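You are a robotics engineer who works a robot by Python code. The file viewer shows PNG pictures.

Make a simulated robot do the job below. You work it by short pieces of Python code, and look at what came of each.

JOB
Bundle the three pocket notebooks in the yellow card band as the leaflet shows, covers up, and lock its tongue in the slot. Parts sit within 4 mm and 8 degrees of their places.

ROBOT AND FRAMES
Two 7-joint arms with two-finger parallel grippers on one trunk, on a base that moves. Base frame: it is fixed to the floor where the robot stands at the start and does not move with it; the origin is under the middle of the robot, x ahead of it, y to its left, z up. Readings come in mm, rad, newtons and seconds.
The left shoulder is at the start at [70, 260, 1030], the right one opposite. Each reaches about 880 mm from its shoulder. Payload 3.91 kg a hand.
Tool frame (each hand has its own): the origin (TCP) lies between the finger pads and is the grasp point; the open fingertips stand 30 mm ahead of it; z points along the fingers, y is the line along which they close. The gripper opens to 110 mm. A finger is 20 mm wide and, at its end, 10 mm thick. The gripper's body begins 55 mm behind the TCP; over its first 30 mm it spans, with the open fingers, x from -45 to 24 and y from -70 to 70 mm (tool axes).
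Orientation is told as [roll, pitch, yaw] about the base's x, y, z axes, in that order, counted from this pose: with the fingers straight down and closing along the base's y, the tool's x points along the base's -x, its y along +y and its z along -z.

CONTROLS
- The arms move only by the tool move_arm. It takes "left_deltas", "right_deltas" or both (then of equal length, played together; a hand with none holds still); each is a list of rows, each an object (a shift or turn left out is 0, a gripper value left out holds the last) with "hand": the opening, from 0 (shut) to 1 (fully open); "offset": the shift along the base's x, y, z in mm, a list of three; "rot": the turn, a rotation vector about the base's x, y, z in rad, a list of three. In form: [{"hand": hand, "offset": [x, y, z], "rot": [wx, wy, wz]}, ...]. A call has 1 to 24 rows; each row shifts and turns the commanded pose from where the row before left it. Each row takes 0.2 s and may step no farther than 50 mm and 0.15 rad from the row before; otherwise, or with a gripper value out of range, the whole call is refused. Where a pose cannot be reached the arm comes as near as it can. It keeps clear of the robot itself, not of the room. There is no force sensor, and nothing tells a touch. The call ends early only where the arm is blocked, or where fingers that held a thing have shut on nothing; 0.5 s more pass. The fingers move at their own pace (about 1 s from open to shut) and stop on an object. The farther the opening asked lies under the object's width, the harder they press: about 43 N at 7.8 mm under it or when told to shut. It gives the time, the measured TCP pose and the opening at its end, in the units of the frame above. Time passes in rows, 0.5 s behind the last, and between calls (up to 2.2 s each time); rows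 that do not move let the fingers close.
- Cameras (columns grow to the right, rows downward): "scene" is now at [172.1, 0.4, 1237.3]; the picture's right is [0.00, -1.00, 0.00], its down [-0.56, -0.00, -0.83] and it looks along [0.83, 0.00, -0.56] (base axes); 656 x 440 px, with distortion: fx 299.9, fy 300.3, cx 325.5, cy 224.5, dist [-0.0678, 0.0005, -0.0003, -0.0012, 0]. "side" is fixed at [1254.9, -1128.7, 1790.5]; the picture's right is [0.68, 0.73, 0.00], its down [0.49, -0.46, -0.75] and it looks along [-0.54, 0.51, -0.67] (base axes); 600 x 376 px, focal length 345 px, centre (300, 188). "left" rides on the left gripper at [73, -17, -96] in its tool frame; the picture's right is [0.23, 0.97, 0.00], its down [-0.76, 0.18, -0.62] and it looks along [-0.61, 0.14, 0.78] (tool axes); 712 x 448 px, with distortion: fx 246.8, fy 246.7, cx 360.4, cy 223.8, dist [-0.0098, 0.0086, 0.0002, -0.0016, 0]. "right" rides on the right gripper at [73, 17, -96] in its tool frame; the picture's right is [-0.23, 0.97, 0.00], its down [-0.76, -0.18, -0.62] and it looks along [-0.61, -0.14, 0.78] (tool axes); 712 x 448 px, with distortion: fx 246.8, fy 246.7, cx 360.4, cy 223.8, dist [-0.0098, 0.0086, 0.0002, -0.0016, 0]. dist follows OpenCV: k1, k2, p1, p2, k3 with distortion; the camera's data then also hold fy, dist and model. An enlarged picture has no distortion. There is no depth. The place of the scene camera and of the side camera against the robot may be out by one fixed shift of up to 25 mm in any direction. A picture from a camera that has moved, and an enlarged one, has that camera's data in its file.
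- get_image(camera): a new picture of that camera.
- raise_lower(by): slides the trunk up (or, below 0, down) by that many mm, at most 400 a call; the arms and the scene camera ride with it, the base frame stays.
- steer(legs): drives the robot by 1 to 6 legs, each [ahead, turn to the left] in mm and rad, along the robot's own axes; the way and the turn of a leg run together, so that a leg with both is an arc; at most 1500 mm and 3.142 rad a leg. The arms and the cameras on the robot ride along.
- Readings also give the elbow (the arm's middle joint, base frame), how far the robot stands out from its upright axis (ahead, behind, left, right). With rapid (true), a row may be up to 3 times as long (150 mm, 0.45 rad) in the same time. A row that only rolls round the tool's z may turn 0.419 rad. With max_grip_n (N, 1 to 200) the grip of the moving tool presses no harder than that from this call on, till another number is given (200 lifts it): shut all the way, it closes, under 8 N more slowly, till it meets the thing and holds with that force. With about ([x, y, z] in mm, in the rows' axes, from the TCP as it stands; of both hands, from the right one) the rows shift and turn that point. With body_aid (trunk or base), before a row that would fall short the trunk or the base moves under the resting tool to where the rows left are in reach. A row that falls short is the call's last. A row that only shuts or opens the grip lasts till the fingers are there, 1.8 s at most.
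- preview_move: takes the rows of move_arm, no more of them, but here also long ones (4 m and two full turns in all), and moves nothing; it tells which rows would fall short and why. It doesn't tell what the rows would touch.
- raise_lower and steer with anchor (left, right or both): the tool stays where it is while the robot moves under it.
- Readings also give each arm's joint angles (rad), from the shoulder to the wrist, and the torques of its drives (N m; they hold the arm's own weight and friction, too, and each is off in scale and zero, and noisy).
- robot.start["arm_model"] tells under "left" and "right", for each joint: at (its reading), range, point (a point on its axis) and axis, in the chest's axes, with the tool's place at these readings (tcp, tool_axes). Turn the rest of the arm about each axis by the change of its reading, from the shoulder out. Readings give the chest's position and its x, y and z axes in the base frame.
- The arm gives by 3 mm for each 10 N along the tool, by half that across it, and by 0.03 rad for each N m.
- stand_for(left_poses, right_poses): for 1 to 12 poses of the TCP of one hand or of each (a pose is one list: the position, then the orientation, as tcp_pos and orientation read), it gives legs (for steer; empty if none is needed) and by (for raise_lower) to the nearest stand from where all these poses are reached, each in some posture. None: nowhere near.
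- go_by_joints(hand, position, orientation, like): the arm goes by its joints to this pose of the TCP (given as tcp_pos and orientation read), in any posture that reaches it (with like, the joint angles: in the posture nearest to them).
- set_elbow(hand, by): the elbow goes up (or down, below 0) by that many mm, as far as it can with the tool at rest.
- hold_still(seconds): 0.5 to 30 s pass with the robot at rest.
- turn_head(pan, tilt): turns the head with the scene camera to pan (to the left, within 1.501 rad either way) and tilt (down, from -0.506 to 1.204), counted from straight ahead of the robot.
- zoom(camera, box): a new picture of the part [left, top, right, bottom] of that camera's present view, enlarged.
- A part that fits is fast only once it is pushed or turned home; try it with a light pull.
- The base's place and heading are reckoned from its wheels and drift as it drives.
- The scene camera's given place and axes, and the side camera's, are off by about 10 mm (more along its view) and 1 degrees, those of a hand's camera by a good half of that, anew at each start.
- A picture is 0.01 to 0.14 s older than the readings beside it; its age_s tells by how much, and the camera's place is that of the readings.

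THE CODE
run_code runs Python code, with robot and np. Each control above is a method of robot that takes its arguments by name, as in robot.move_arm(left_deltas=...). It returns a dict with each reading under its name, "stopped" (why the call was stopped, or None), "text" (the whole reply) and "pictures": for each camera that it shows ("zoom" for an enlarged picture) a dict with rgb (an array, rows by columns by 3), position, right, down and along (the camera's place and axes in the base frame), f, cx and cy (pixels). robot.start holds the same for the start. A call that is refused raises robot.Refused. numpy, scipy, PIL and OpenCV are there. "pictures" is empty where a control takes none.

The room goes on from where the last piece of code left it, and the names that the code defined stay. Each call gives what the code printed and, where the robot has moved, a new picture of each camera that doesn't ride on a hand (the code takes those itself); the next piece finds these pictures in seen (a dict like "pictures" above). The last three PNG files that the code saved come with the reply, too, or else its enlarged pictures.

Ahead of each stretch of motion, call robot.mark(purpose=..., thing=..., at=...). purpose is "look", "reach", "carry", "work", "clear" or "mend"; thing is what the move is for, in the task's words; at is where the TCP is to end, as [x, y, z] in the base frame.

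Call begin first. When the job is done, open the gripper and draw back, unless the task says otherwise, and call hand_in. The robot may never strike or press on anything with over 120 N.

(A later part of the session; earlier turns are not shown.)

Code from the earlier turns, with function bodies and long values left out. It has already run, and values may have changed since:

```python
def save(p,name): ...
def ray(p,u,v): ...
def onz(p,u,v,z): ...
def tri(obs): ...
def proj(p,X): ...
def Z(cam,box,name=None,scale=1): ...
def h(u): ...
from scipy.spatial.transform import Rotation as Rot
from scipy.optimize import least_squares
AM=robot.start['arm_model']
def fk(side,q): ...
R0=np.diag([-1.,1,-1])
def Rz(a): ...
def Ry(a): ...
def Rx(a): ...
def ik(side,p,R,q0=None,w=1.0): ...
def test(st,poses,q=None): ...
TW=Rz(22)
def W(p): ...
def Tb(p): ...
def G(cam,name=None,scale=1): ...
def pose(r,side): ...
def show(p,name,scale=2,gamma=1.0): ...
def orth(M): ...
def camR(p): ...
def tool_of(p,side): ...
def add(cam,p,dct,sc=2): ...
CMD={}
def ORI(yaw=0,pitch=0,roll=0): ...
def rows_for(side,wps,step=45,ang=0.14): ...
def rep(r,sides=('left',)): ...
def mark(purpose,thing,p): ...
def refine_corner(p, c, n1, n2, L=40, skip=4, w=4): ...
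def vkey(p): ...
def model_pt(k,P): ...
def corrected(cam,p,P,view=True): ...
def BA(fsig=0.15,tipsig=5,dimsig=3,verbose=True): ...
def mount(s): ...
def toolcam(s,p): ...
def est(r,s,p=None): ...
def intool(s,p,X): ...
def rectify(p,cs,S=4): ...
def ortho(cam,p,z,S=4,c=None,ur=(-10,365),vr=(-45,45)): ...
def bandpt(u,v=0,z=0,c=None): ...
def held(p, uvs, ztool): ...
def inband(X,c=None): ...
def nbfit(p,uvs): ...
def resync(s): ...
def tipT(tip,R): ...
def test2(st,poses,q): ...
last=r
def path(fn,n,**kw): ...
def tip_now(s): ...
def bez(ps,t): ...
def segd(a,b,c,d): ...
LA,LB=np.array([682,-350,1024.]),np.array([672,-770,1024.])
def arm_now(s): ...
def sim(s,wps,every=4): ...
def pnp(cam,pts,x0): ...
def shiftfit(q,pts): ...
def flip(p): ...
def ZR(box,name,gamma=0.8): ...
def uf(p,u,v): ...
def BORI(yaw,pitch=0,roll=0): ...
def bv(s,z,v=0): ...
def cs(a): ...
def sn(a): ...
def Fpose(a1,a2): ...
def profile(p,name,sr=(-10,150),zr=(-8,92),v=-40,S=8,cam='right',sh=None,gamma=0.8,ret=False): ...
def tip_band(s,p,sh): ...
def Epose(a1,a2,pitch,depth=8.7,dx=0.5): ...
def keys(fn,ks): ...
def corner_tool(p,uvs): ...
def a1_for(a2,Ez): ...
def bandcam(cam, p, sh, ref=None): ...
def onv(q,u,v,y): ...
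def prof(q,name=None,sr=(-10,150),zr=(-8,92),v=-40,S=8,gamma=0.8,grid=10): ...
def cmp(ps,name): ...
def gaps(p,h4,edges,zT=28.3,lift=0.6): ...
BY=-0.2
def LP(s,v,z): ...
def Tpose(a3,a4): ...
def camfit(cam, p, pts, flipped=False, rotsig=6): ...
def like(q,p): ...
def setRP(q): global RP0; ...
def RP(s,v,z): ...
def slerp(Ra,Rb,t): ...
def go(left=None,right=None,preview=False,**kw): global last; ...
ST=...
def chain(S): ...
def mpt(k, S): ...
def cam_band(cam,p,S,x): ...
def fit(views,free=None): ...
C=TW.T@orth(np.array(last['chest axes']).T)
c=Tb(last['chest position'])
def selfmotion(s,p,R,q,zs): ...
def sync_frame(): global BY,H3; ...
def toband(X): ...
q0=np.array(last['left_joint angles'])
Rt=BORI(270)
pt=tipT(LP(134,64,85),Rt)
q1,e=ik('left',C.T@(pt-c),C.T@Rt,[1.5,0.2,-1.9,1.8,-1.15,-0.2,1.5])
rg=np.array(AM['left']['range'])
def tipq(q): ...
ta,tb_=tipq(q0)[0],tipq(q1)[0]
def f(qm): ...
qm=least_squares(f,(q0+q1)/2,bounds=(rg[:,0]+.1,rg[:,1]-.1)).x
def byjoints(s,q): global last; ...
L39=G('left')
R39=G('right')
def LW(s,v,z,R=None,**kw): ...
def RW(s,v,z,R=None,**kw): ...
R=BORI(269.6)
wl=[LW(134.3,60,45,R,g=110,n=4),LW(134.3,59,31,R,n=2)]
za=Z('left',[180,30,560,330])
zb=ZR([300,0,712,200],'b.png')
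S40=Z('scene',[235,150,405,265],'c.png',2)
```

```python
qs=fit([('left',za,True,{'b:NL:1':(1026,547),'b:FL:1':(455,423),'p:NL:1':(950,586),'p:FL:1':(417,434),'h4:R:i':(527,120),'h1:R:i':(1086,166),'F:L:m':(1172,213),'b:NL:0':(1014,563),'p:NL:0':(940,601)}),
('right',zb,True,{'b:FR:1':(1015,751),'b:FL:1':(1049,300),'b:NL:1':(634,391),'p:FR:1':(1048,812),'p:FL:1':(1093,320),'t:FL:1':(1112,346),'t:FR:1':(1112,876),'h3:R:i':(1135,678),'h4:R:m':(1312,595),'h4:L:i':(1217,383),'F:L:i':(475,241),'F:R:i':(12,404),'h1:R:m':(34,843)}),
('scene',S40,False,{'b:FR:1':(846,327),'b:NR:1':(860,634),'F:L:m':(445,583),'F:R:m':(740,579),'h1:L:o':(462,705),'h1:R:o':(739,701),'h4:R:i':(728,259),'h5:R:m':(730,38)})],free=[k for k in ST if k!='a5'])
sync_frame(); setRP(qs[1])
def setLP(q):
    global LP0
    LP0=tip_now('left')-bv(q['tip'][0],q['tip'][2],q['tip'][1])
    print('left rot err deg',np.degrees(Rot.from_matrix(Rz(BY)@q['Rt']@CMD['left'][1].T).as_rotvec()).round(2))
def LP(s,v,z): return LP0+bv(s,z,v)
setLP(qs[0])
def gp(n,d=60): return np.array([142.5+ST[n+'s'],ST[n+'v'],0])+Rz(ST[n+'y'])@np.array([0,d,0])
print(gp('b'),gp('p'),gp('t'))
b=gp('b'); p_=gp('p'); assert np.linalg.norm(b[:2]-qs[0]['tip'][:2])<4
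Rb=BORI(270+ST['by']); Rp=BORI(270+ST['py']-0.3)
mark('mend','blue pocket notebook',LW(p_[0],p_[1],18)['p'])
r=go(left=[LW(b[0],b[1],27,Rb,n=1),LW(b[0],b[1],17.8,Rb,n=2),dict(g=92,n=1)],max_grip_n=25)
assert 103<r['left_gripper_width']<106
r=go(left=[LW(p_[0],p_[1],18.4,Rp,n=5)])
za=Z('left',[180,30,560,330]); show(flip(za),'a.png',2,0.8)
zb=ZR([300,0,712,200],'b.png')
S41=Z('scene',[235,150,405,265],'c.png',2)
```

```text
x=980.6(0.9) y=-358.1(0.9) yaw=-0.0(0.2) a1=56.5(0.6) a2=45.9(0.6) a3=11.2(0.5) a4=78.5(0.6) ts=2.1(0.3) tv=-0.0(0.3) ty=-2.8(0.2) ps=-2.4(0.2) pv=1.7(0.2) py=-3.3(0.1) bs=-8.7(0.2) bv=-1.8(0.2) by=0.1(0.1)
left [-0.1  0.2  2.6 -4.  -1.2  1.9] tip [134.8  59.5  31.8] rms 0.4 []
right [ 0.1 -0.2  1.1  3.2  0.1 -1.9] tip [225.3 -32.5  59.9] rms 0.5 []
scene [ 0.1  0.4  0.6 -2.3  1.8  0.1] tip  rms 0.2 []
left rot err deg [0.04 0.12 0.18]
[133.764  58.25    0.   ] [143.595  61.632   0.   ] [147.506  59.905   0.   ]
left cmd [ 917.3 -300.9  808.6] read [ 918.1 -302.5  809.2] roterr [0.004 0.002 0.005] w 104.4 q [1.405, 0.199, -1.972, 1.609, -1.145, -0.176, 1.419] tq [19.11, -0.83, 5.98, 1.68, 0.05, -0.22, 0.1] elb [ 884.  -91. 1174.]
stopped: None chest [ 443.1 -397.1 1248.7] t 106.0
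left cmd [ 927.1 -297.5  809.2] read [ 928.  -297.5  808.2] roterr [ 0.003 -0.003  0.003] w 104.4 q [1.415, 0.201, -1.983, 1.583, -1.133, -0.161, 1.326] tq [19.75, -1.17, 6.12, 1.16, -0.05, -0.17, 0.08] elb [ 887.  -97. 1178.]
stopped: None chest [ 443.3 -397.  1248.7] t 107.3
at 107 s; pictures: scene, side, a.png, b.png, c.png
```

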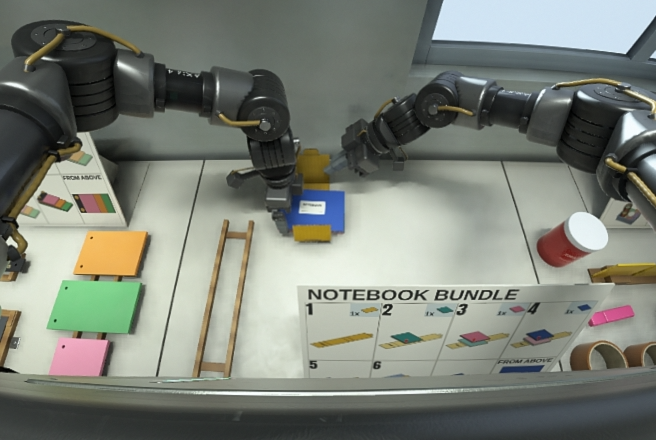

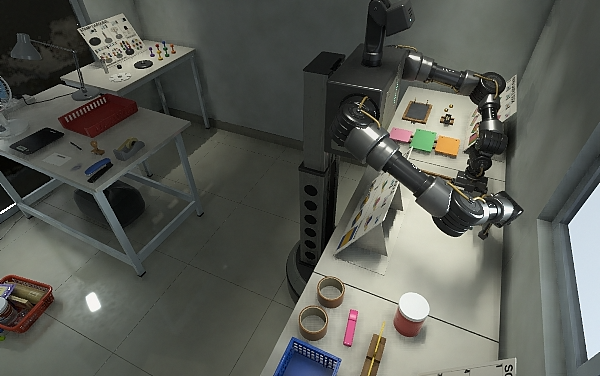

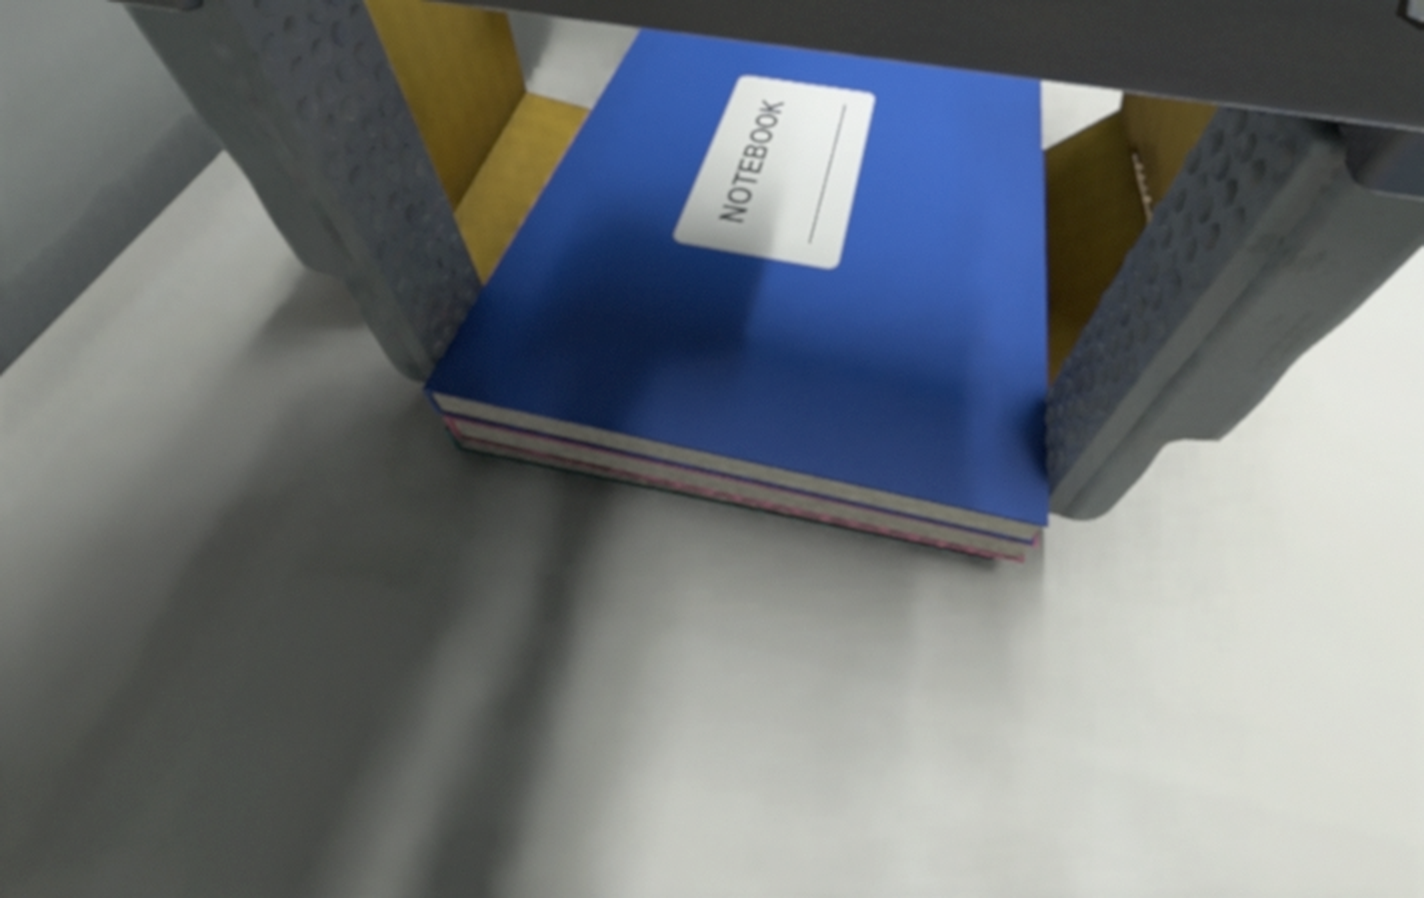

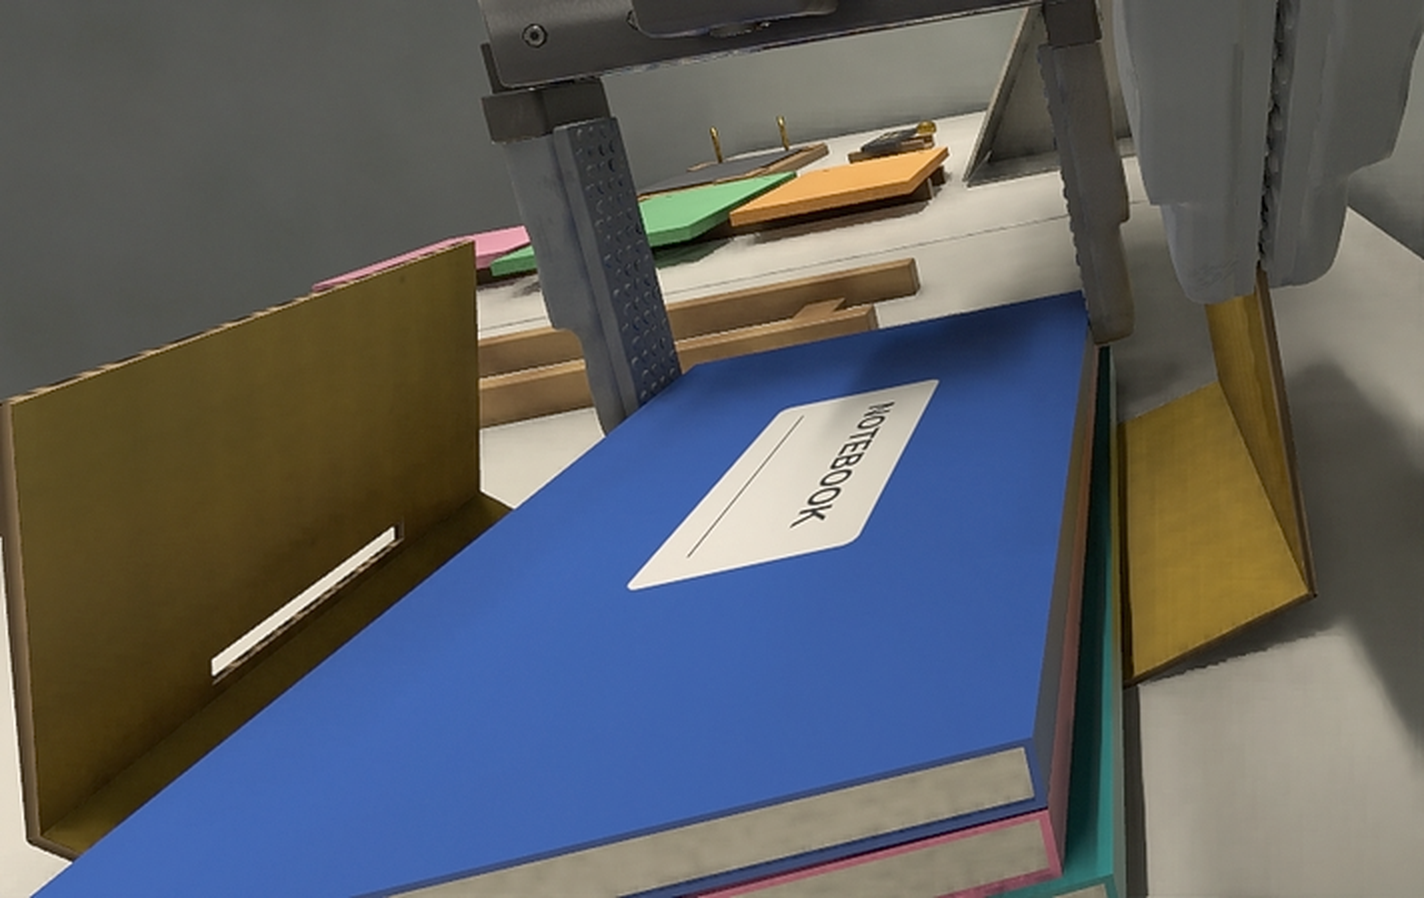

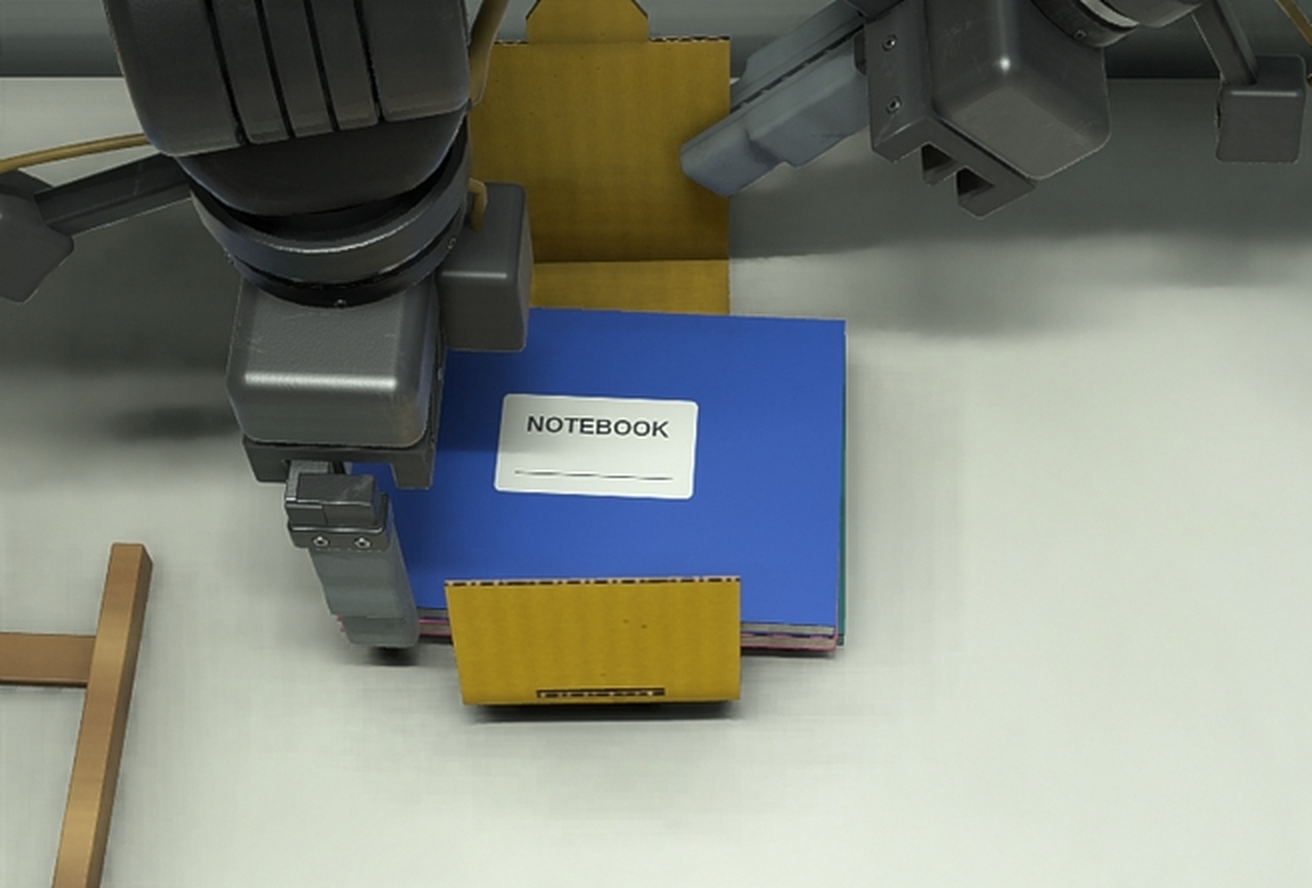

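```python
t_=gp('t'); Rt=BORI(270-3.2)
mark('mend','pocket notebooks',LW(146,61,2)['p'])
r=go(left=[dict(g=110,n=1),LW(p_[0]+0.5,61.2,10.5,Rt,n=2),LW(t_[0]-0.5,61,9.8,Rt,n=2),LW(t_[0]-0.5,61,1.8,Rt,n=2)])
assert abs(Tb(r['left_tcp_pos'])[2]-CMD['left'][0][2])<2.5
r=go(left=[LW(145.5,61,1.8,Rt,n=2,g=92),dict(n=2)],max_grip_n=30)
za=Z('left',[180,30,560,330]); show(flip(za),'a.png',2,0.8)
zb=ZR([300,0,712,200],'b.png')
S41=Z('scene',[235,150,405,265],'c.png',2)
```

```text
left cmd [ 930.5 -298.1  792.6] read [ 929.5 -298.2  792.5] roterr [ 0.005 -0.003 -0.005] w 110.0 q [1.384, 0.19, -1.993, 1.532, -1.108, -0.169, 1.292] tq [19.34, -0.43, 5.72, 1.28, 0.08, -0.1, -0.03] elb [ 881.  -98. 1165.]
stopped: None chest [ 443.2 -397.1 1248.7] t 109.4
left cmd [ 929.  -298.1  792.6] read [ 928.2 -297.7  792.7] roterr [ 0.005 -0.003 -0.004] w 104.8 q [1.382, 0.19, -1.993, 1.536, -1.11, -0.171, 1.297] tq [18.89, -1.11, 5.63, 1.18, -0.11, 0.03, -0.04] elb [ 884.  -96. 1165.]
stopped: None chest [ 443.3 -397.1 1248.7] t 110.8
at 111 s; pictures: scene, side, a.png, b.png, c.png
```

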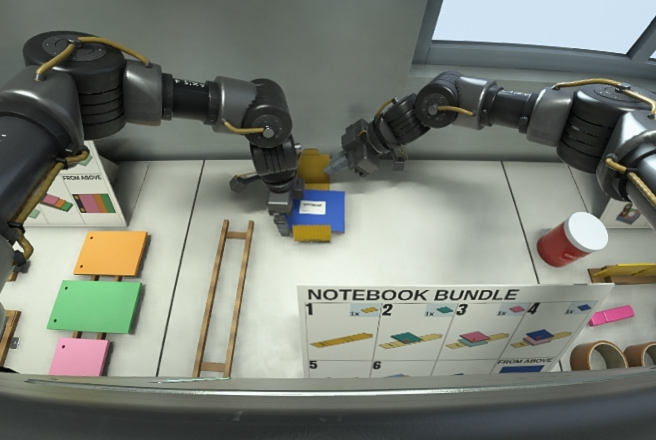

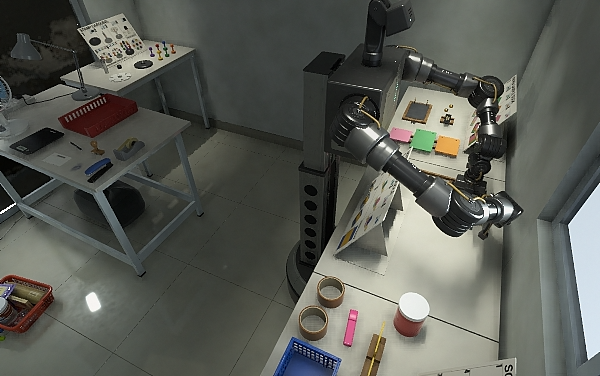

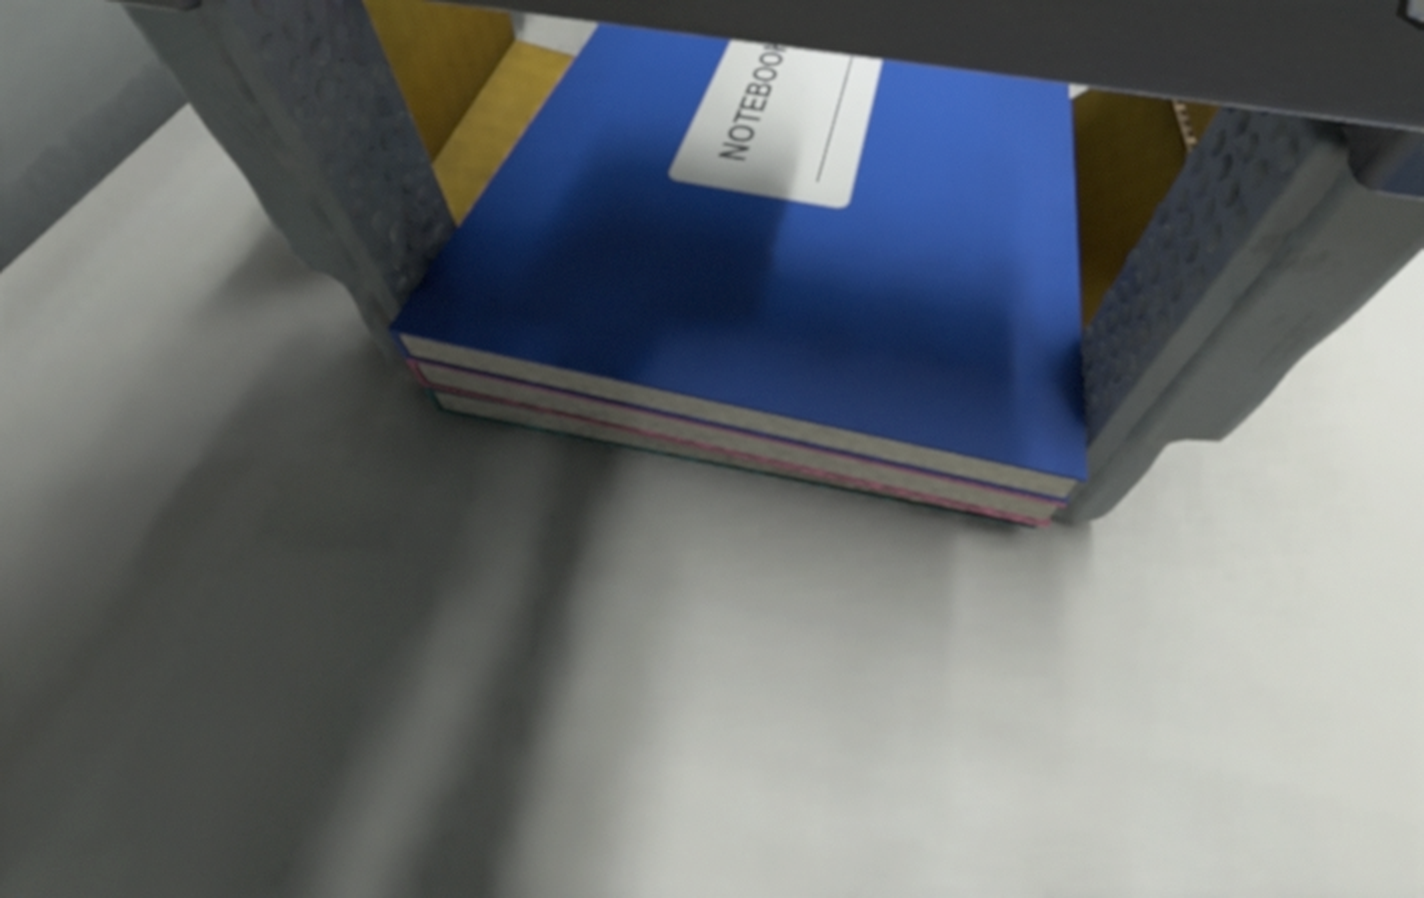

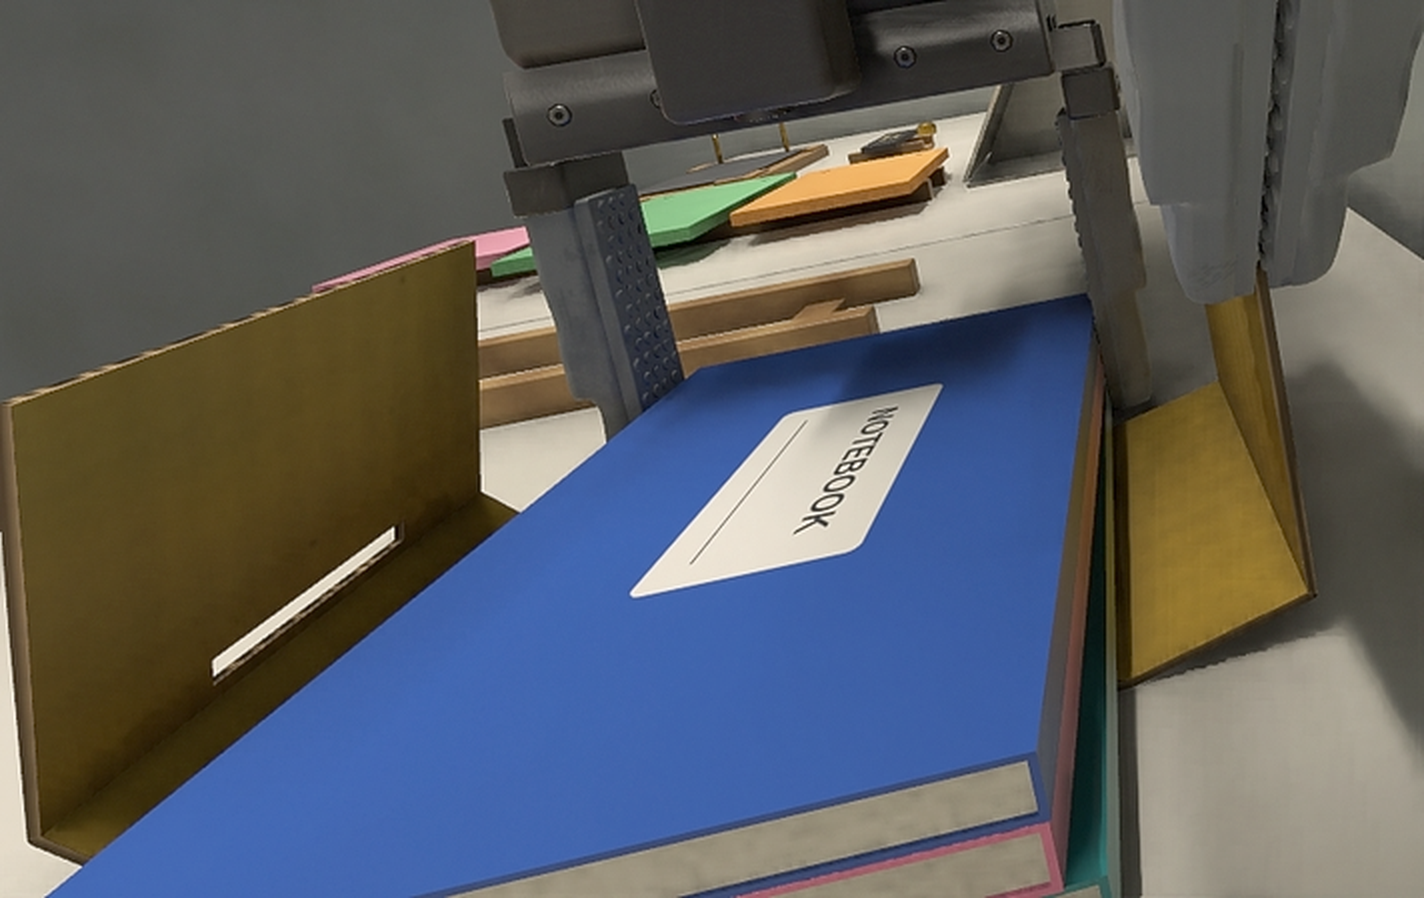

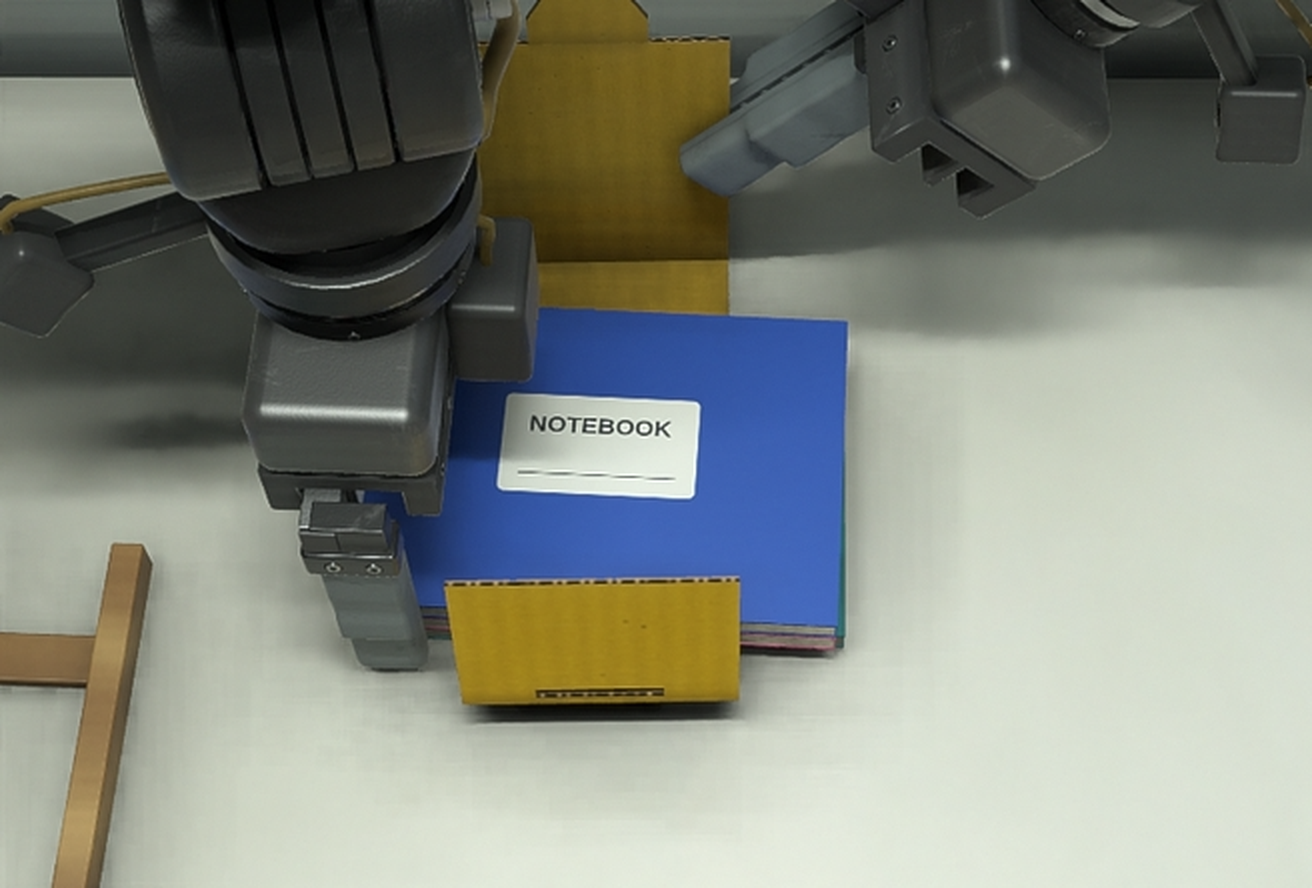

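```python
NB=['x','y','yaw','a1','a2','a3','a4','ts','tv','ty','ps','pv','py','bs','bv','by']
RB={'h3:R:i':(1135,678),'h4:R:m':(1312,595),'h4:L:i':(1217,383),'F:L:i':(475,241),'F:R:i':(12,404),'h1:R:m':(34,843)}
SB={'F:L:m':(445,583),'F:R:m':(740,579),'h1:L:o':(462,705),'h1:R:o':(739,701),'h4:R:i':(728,259),'h5:R:m':(730,38)}
qs=fit([('left',za,True,{'b:NL:1':(1088,477),'b:FL:1':(389,325),'p:NL:1':(1067,503),'p:FL:1':(405,358),'h4:R:i':(516,41),'p:NL:0':(1049,527),'t:FL:0':(437,410),'t:NL:0':(1034,528)}),
('right',zb,True,{'b:FR:1':(1034,752),'b:FL:1':(1087,294),'b:NL:1':(700,367),'p:FR:1':(1051,822),'t:FR:1':(1106,876),**RB}),
('scene',S41,False,{'b:FR:1':(848,322),'b:NR:1':(837,625),**SB})],free=NB)
sync_frame(); setRP(qs[1]); setLP(qs[0])
g_=(gp('b')+gp('p')+gp('t'))/3; tp=qs[0]['tip']; yaw=(ST['by']+ST['py'])/2; print(g_,tp,yaw)
d=np.array([142.8,60,0])-g_; assert np.abs(d).max()<5 and abs(yaw)<5
w=LW(tp[0]+d[0],tp[1]+d[1],tp[2]+0.4,Rz(-yaw+0.4)@CMD['left'][1],n=5)
mark('mend','pocket notebooks',w['p'])
r=go(left=[w])
za=Z('left',[180,30,560,330]); show(flip(za),'a.png',2,0.8)
zb=ZR([300,0,712,200],'b.png')
S41=Z('scene',[235,150,405,265],'c.png',2)
```

```text
x=981.0(0.9) y=-358.2(0.9) yaw=0.1(0.2) a1=56.4(0.8) a2=45.8(0.9) a3=11.4(0.6) a4=78.6(0.6) ts=0.7(0.3) tv=-0.1(0.3) ty=-2.4(0.2) ps=-1.3(0.3) pv=1.4(0.3) py=-4.2(0.2) bs=-1.4(0.3) bv=1.3(0.2) by=-4.2(0.2)
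left [-0.5  0.6  0.5 -7.1 -1.6  1.6] tip [145.7  60.6   1.4] rms 0.3 []
right [ 0.4 -0.6  1.4  2.8 -3.9 -2.5] tip [225.  -33.   60.5] rms 1.0 [('b:FL:1', array([-3.9,  0.3]))]
scene [ 0.5  0.3  0.2 -1.3 -0.7  1.2] tip  rms 0.2 []
left rot err deg [-0.27 -0.15 -0.05]
[145.637  60.726   0.   ] [145.7    60.646   1.416] -4.23412751947639
left cmd [ 926.2 -298.9  793. ] read [ 925.  -298.6  792.1] roterr [ 0.001 -0.002 -0.003] w 104.8 q [1.386, 0.192, -1.998, 1.55, -1.105, -0.175, 1.386] tq [19.52, 0.21, 6.27, 0.76, 0.02, -0.38, 0.21] elb [ 886.  -96. 1164.]
stopped: None chest [ 443.1 -397.1 1248.5] t 112.2
at 112 s; pictures: scene, side, a.png, b.png, c.png
```

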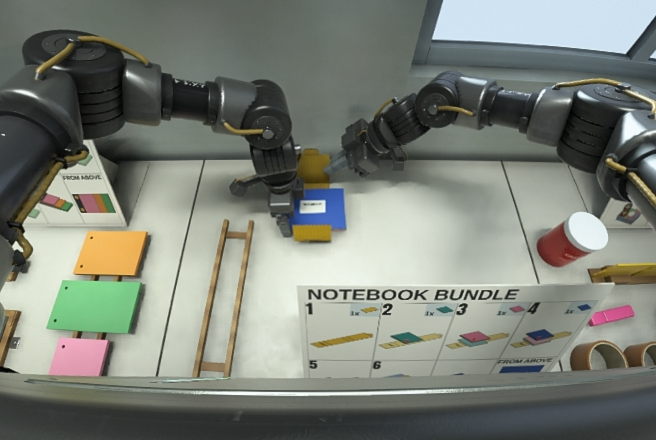

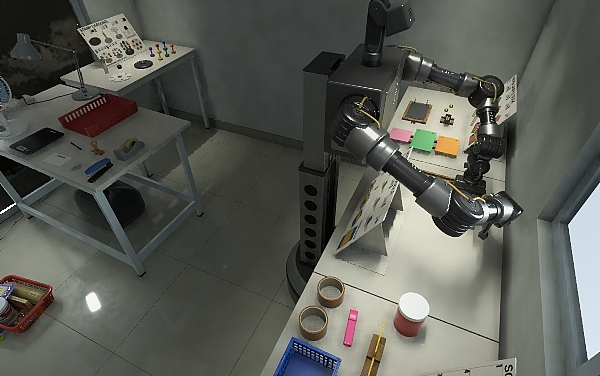

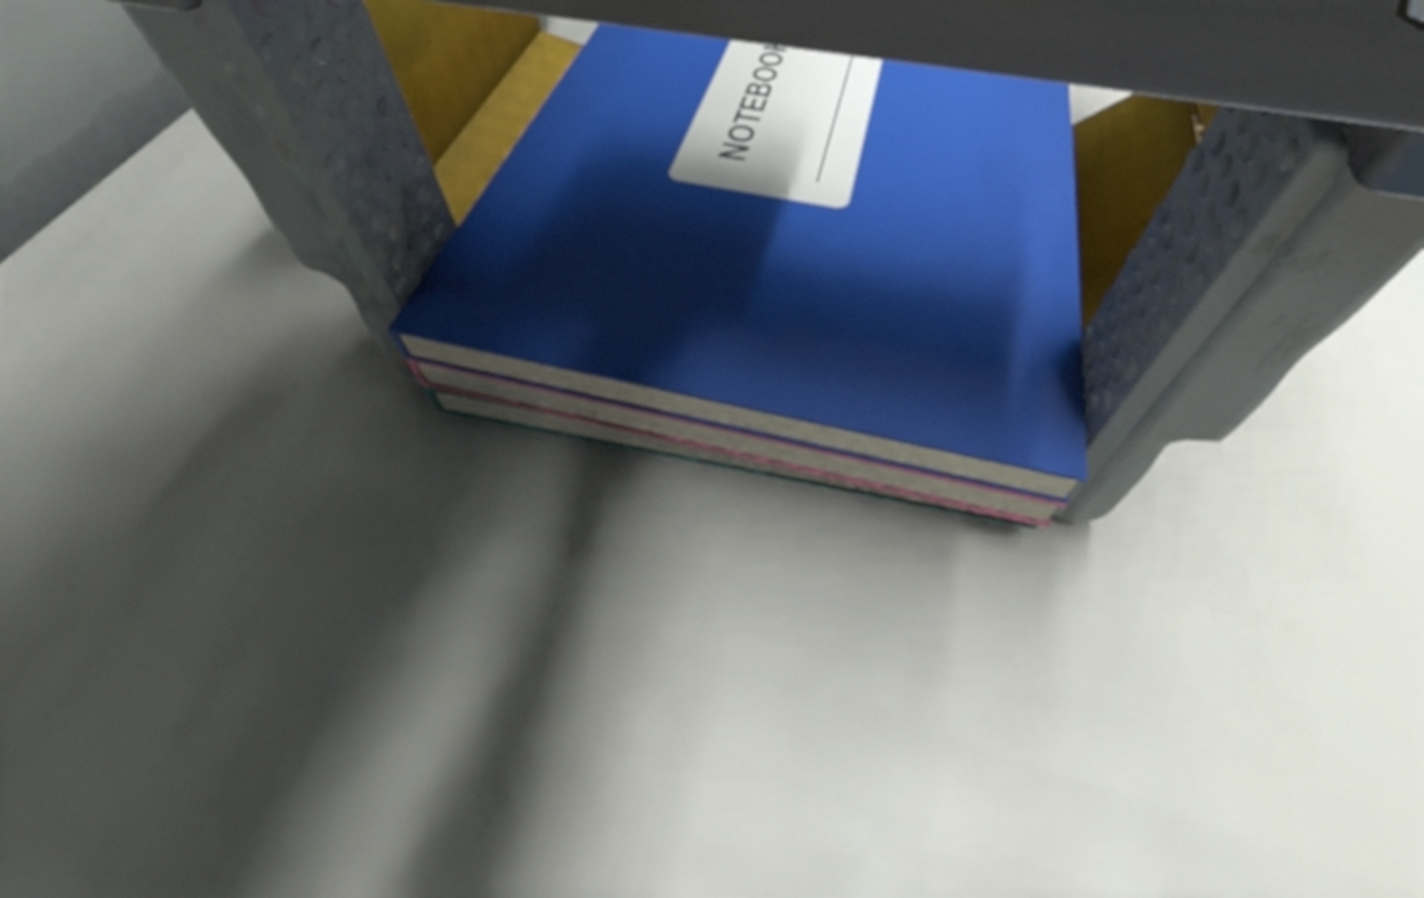

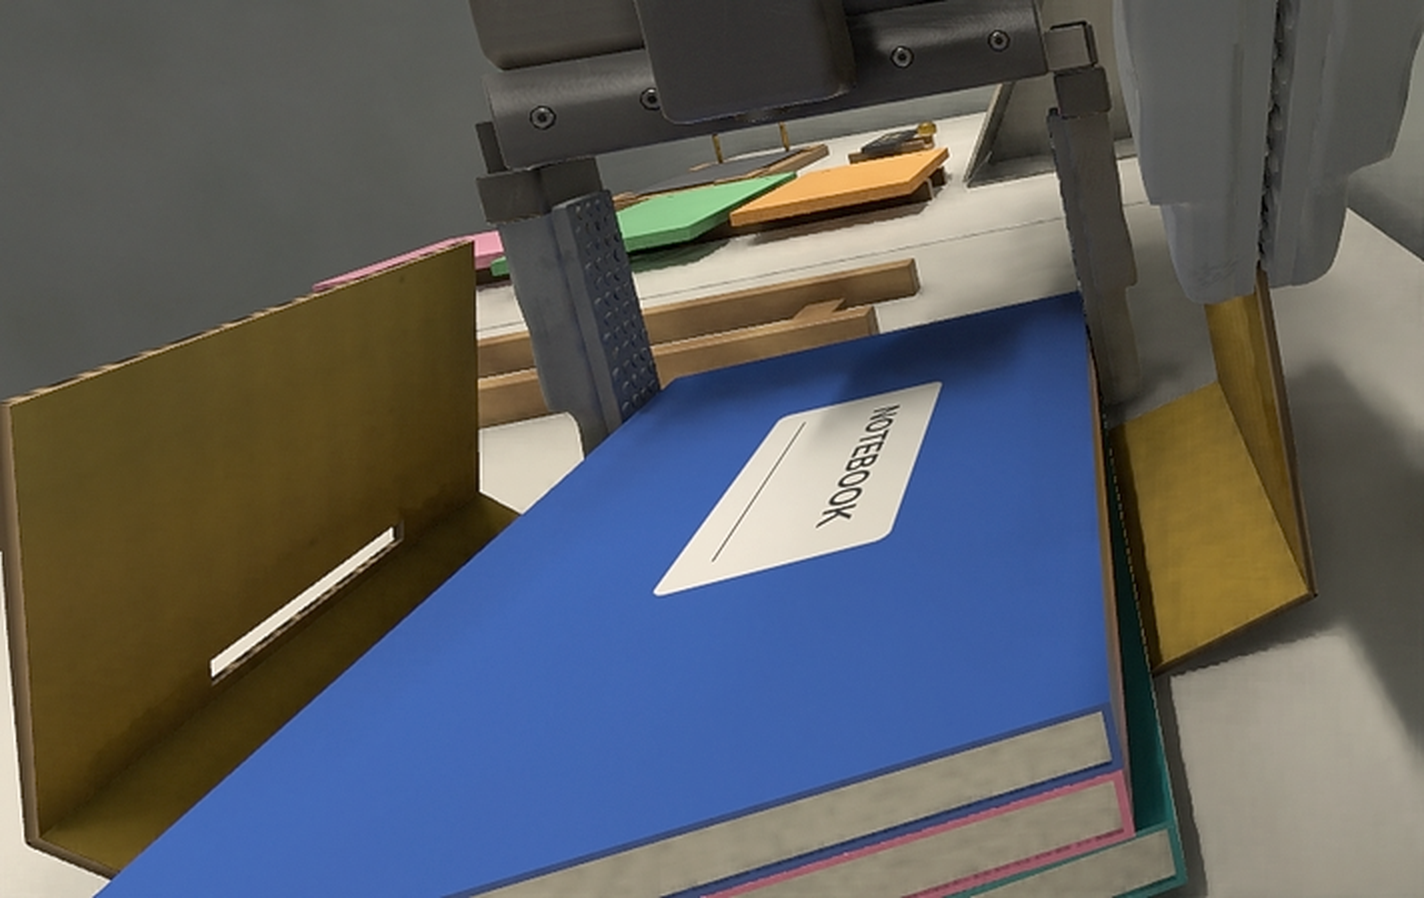

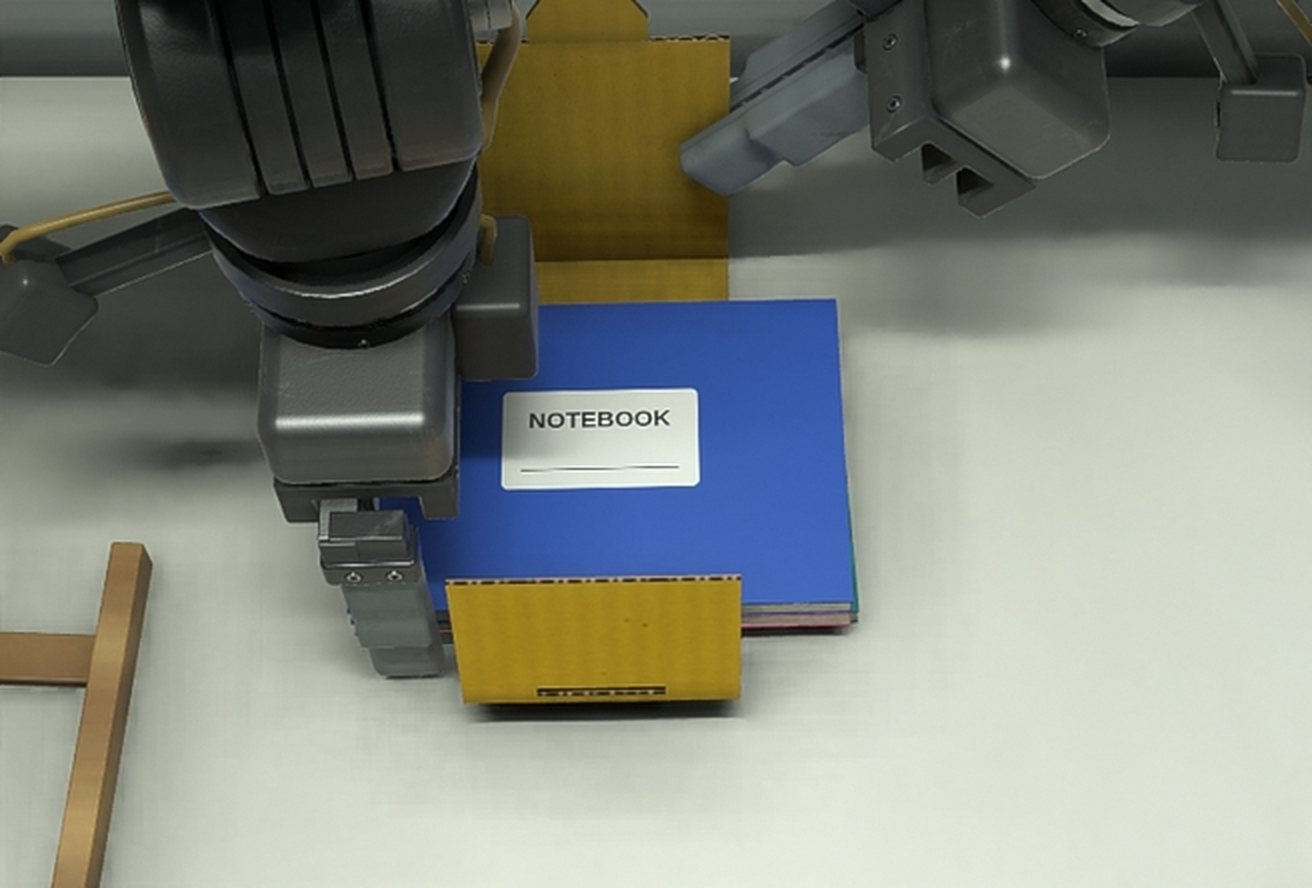

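```python
RB2={k:v for k,v in RB.items() if k!='h3:R:i'}
SB2={k:(u+1,v-1) for k,(u,v) in SB.items()}
qs=fit([('left',za,True,{'b:NL:1':(1088,477),'b:FL:1':(389,325),'p:NL:1':(1067,503),'p:FL:1':(405,358),'h4:R:i':(542,31),'p:NL:0':(1049,527),'t:FL:0':(437,410),'t:NL:0':(1034,528)}),
('right',zb,True,{'b:FR:1':(1108,703),'b:FL:1':(1080,292),'b:NL:1':(676,378),'p:FR:1':(1124,770),'t:FR:1':(1174,822),'t:FR:0':(1187,883),**RB2}),
('scene',S41,False,{'b:FR:1':(836,299),'b:NR:1':(851,602),**SB2})],free=NB)
sync_frame(); setRP(qs[1]); setLP(qs[0])
def edges():
    for n in 'tpb': print(n,'far edge at v=-40,+40:',[round(195+ST[n+'s']-np.radians(ST[n+'y'])*(v-ST[n+'v']),1) for v in(-40,40)],'near edge at v=-17,17',[round(90+ST[n+'s']-np.radians(ST[n+'y'])*(v-ST[n+'v']),1) for v in(-17,17)],'v',round(ST[n+'v'],1))
edges()
```

```text
x=980.6(0.9) y=-357.9(0.9) yaw=0.2(0.2) a1=55.8(0.8) a2=46.5(0.8) a3=11.3(0.6) a4=78.5(0.6) ts=3.0(0.2) tv=-0.3(0.3) ty=2.0(0.2) ps=0.9(0.3) pv=1.1(0.3) py=0.2(0.2) bs=0.7(0.2) bv=1.0(0.3) by=0.2(0.2)
left [-0.3  0.3  0.7 -4.1 -0.2 -0.6] tip [143.3  60.5   1.4] rms 0.3 []
right [ 0.2 -0.3  1.4  2.7  0.1 -1.2] tip [225.3 -32.9  60.3] rms 0.4 []
scene [ 0.3  0.7 -0.1 -1.9  2.9  2.6] tip  rms 0.2 []
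left rot err deg [-0.25 -0.15 -0.18]
t far edge at v=-40,+40: [np.float64(199.3), np.float64(196.6)] near edge at v=-17,17 [np.float64(93.5), np.float64(92.4)] v -0.3
p far edge at v=-40,+40: [np.float64(196.1), np.float64(195.8)] near edge at v=-17,17 [np.float64(91.0), np.float64(90.9)] v 1.1
b far edge at v=-40,+40: [np.float64(195.9), np.float64(195.6)] near edge at v=-17,17 [np.float64(90.8), np.float64(90.7)] v 1.0
at 112 s; pictures: none, as the robot has not moved
```

```python
print(ST)
print(CMD)
ps=Z('scene',[235,150,405,265],'s.png',1.5)
pl=Z('left',[180,30,560,330],'l.png',2)
pr=ZR([300,0,712,200],'r.png')
```

```text
{'x': np.float64(980.6463282065514), 'y': np.float64(-357.91832239612637), 'yaw': np.float64(0.19309280090220932), 'a1': np.float64(55.80717752102247), 'a2': np.float64(46.495560581931976), 'a3': np.float64(11.303642606585264), 'a4': np.float64(78.53018612818595), 'a5': np.float64(0.5380606444198981), 'ts': np.float64(2.9632589754902496), 'tv': np.float64(-0.3398651408999892), 'ty': np.float64(1.986361019479893), 'ps': np.float64(0.9121311539319172), 'pv': np.float64(1.133831110403993), 'py': np.float64(0.22322455581408596), 'bs': np.float64(0.7479038244444315), 'bv': np.float64(1.0047752113240238), 'by': np.float64(0.1928609467482868)}
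{'left': [array([ 926.164, -298.875,  793.049]), array([[-0.024,  1.   ,  0.   ],
       [ 1.   ,  0.024,  0.   ],
       [ 0.   ,  0.   , -1.   ]])], 'right': [array([1007.401, -411.196,  841.988]), array([[-0.003, -1.   ,  0.004],
       [-0.705,  0.005,  0.71 ],
       [-0.71 , -0.001, -0.705]])]}
at 112 s; pictures: s.png, l.png, r.png
```

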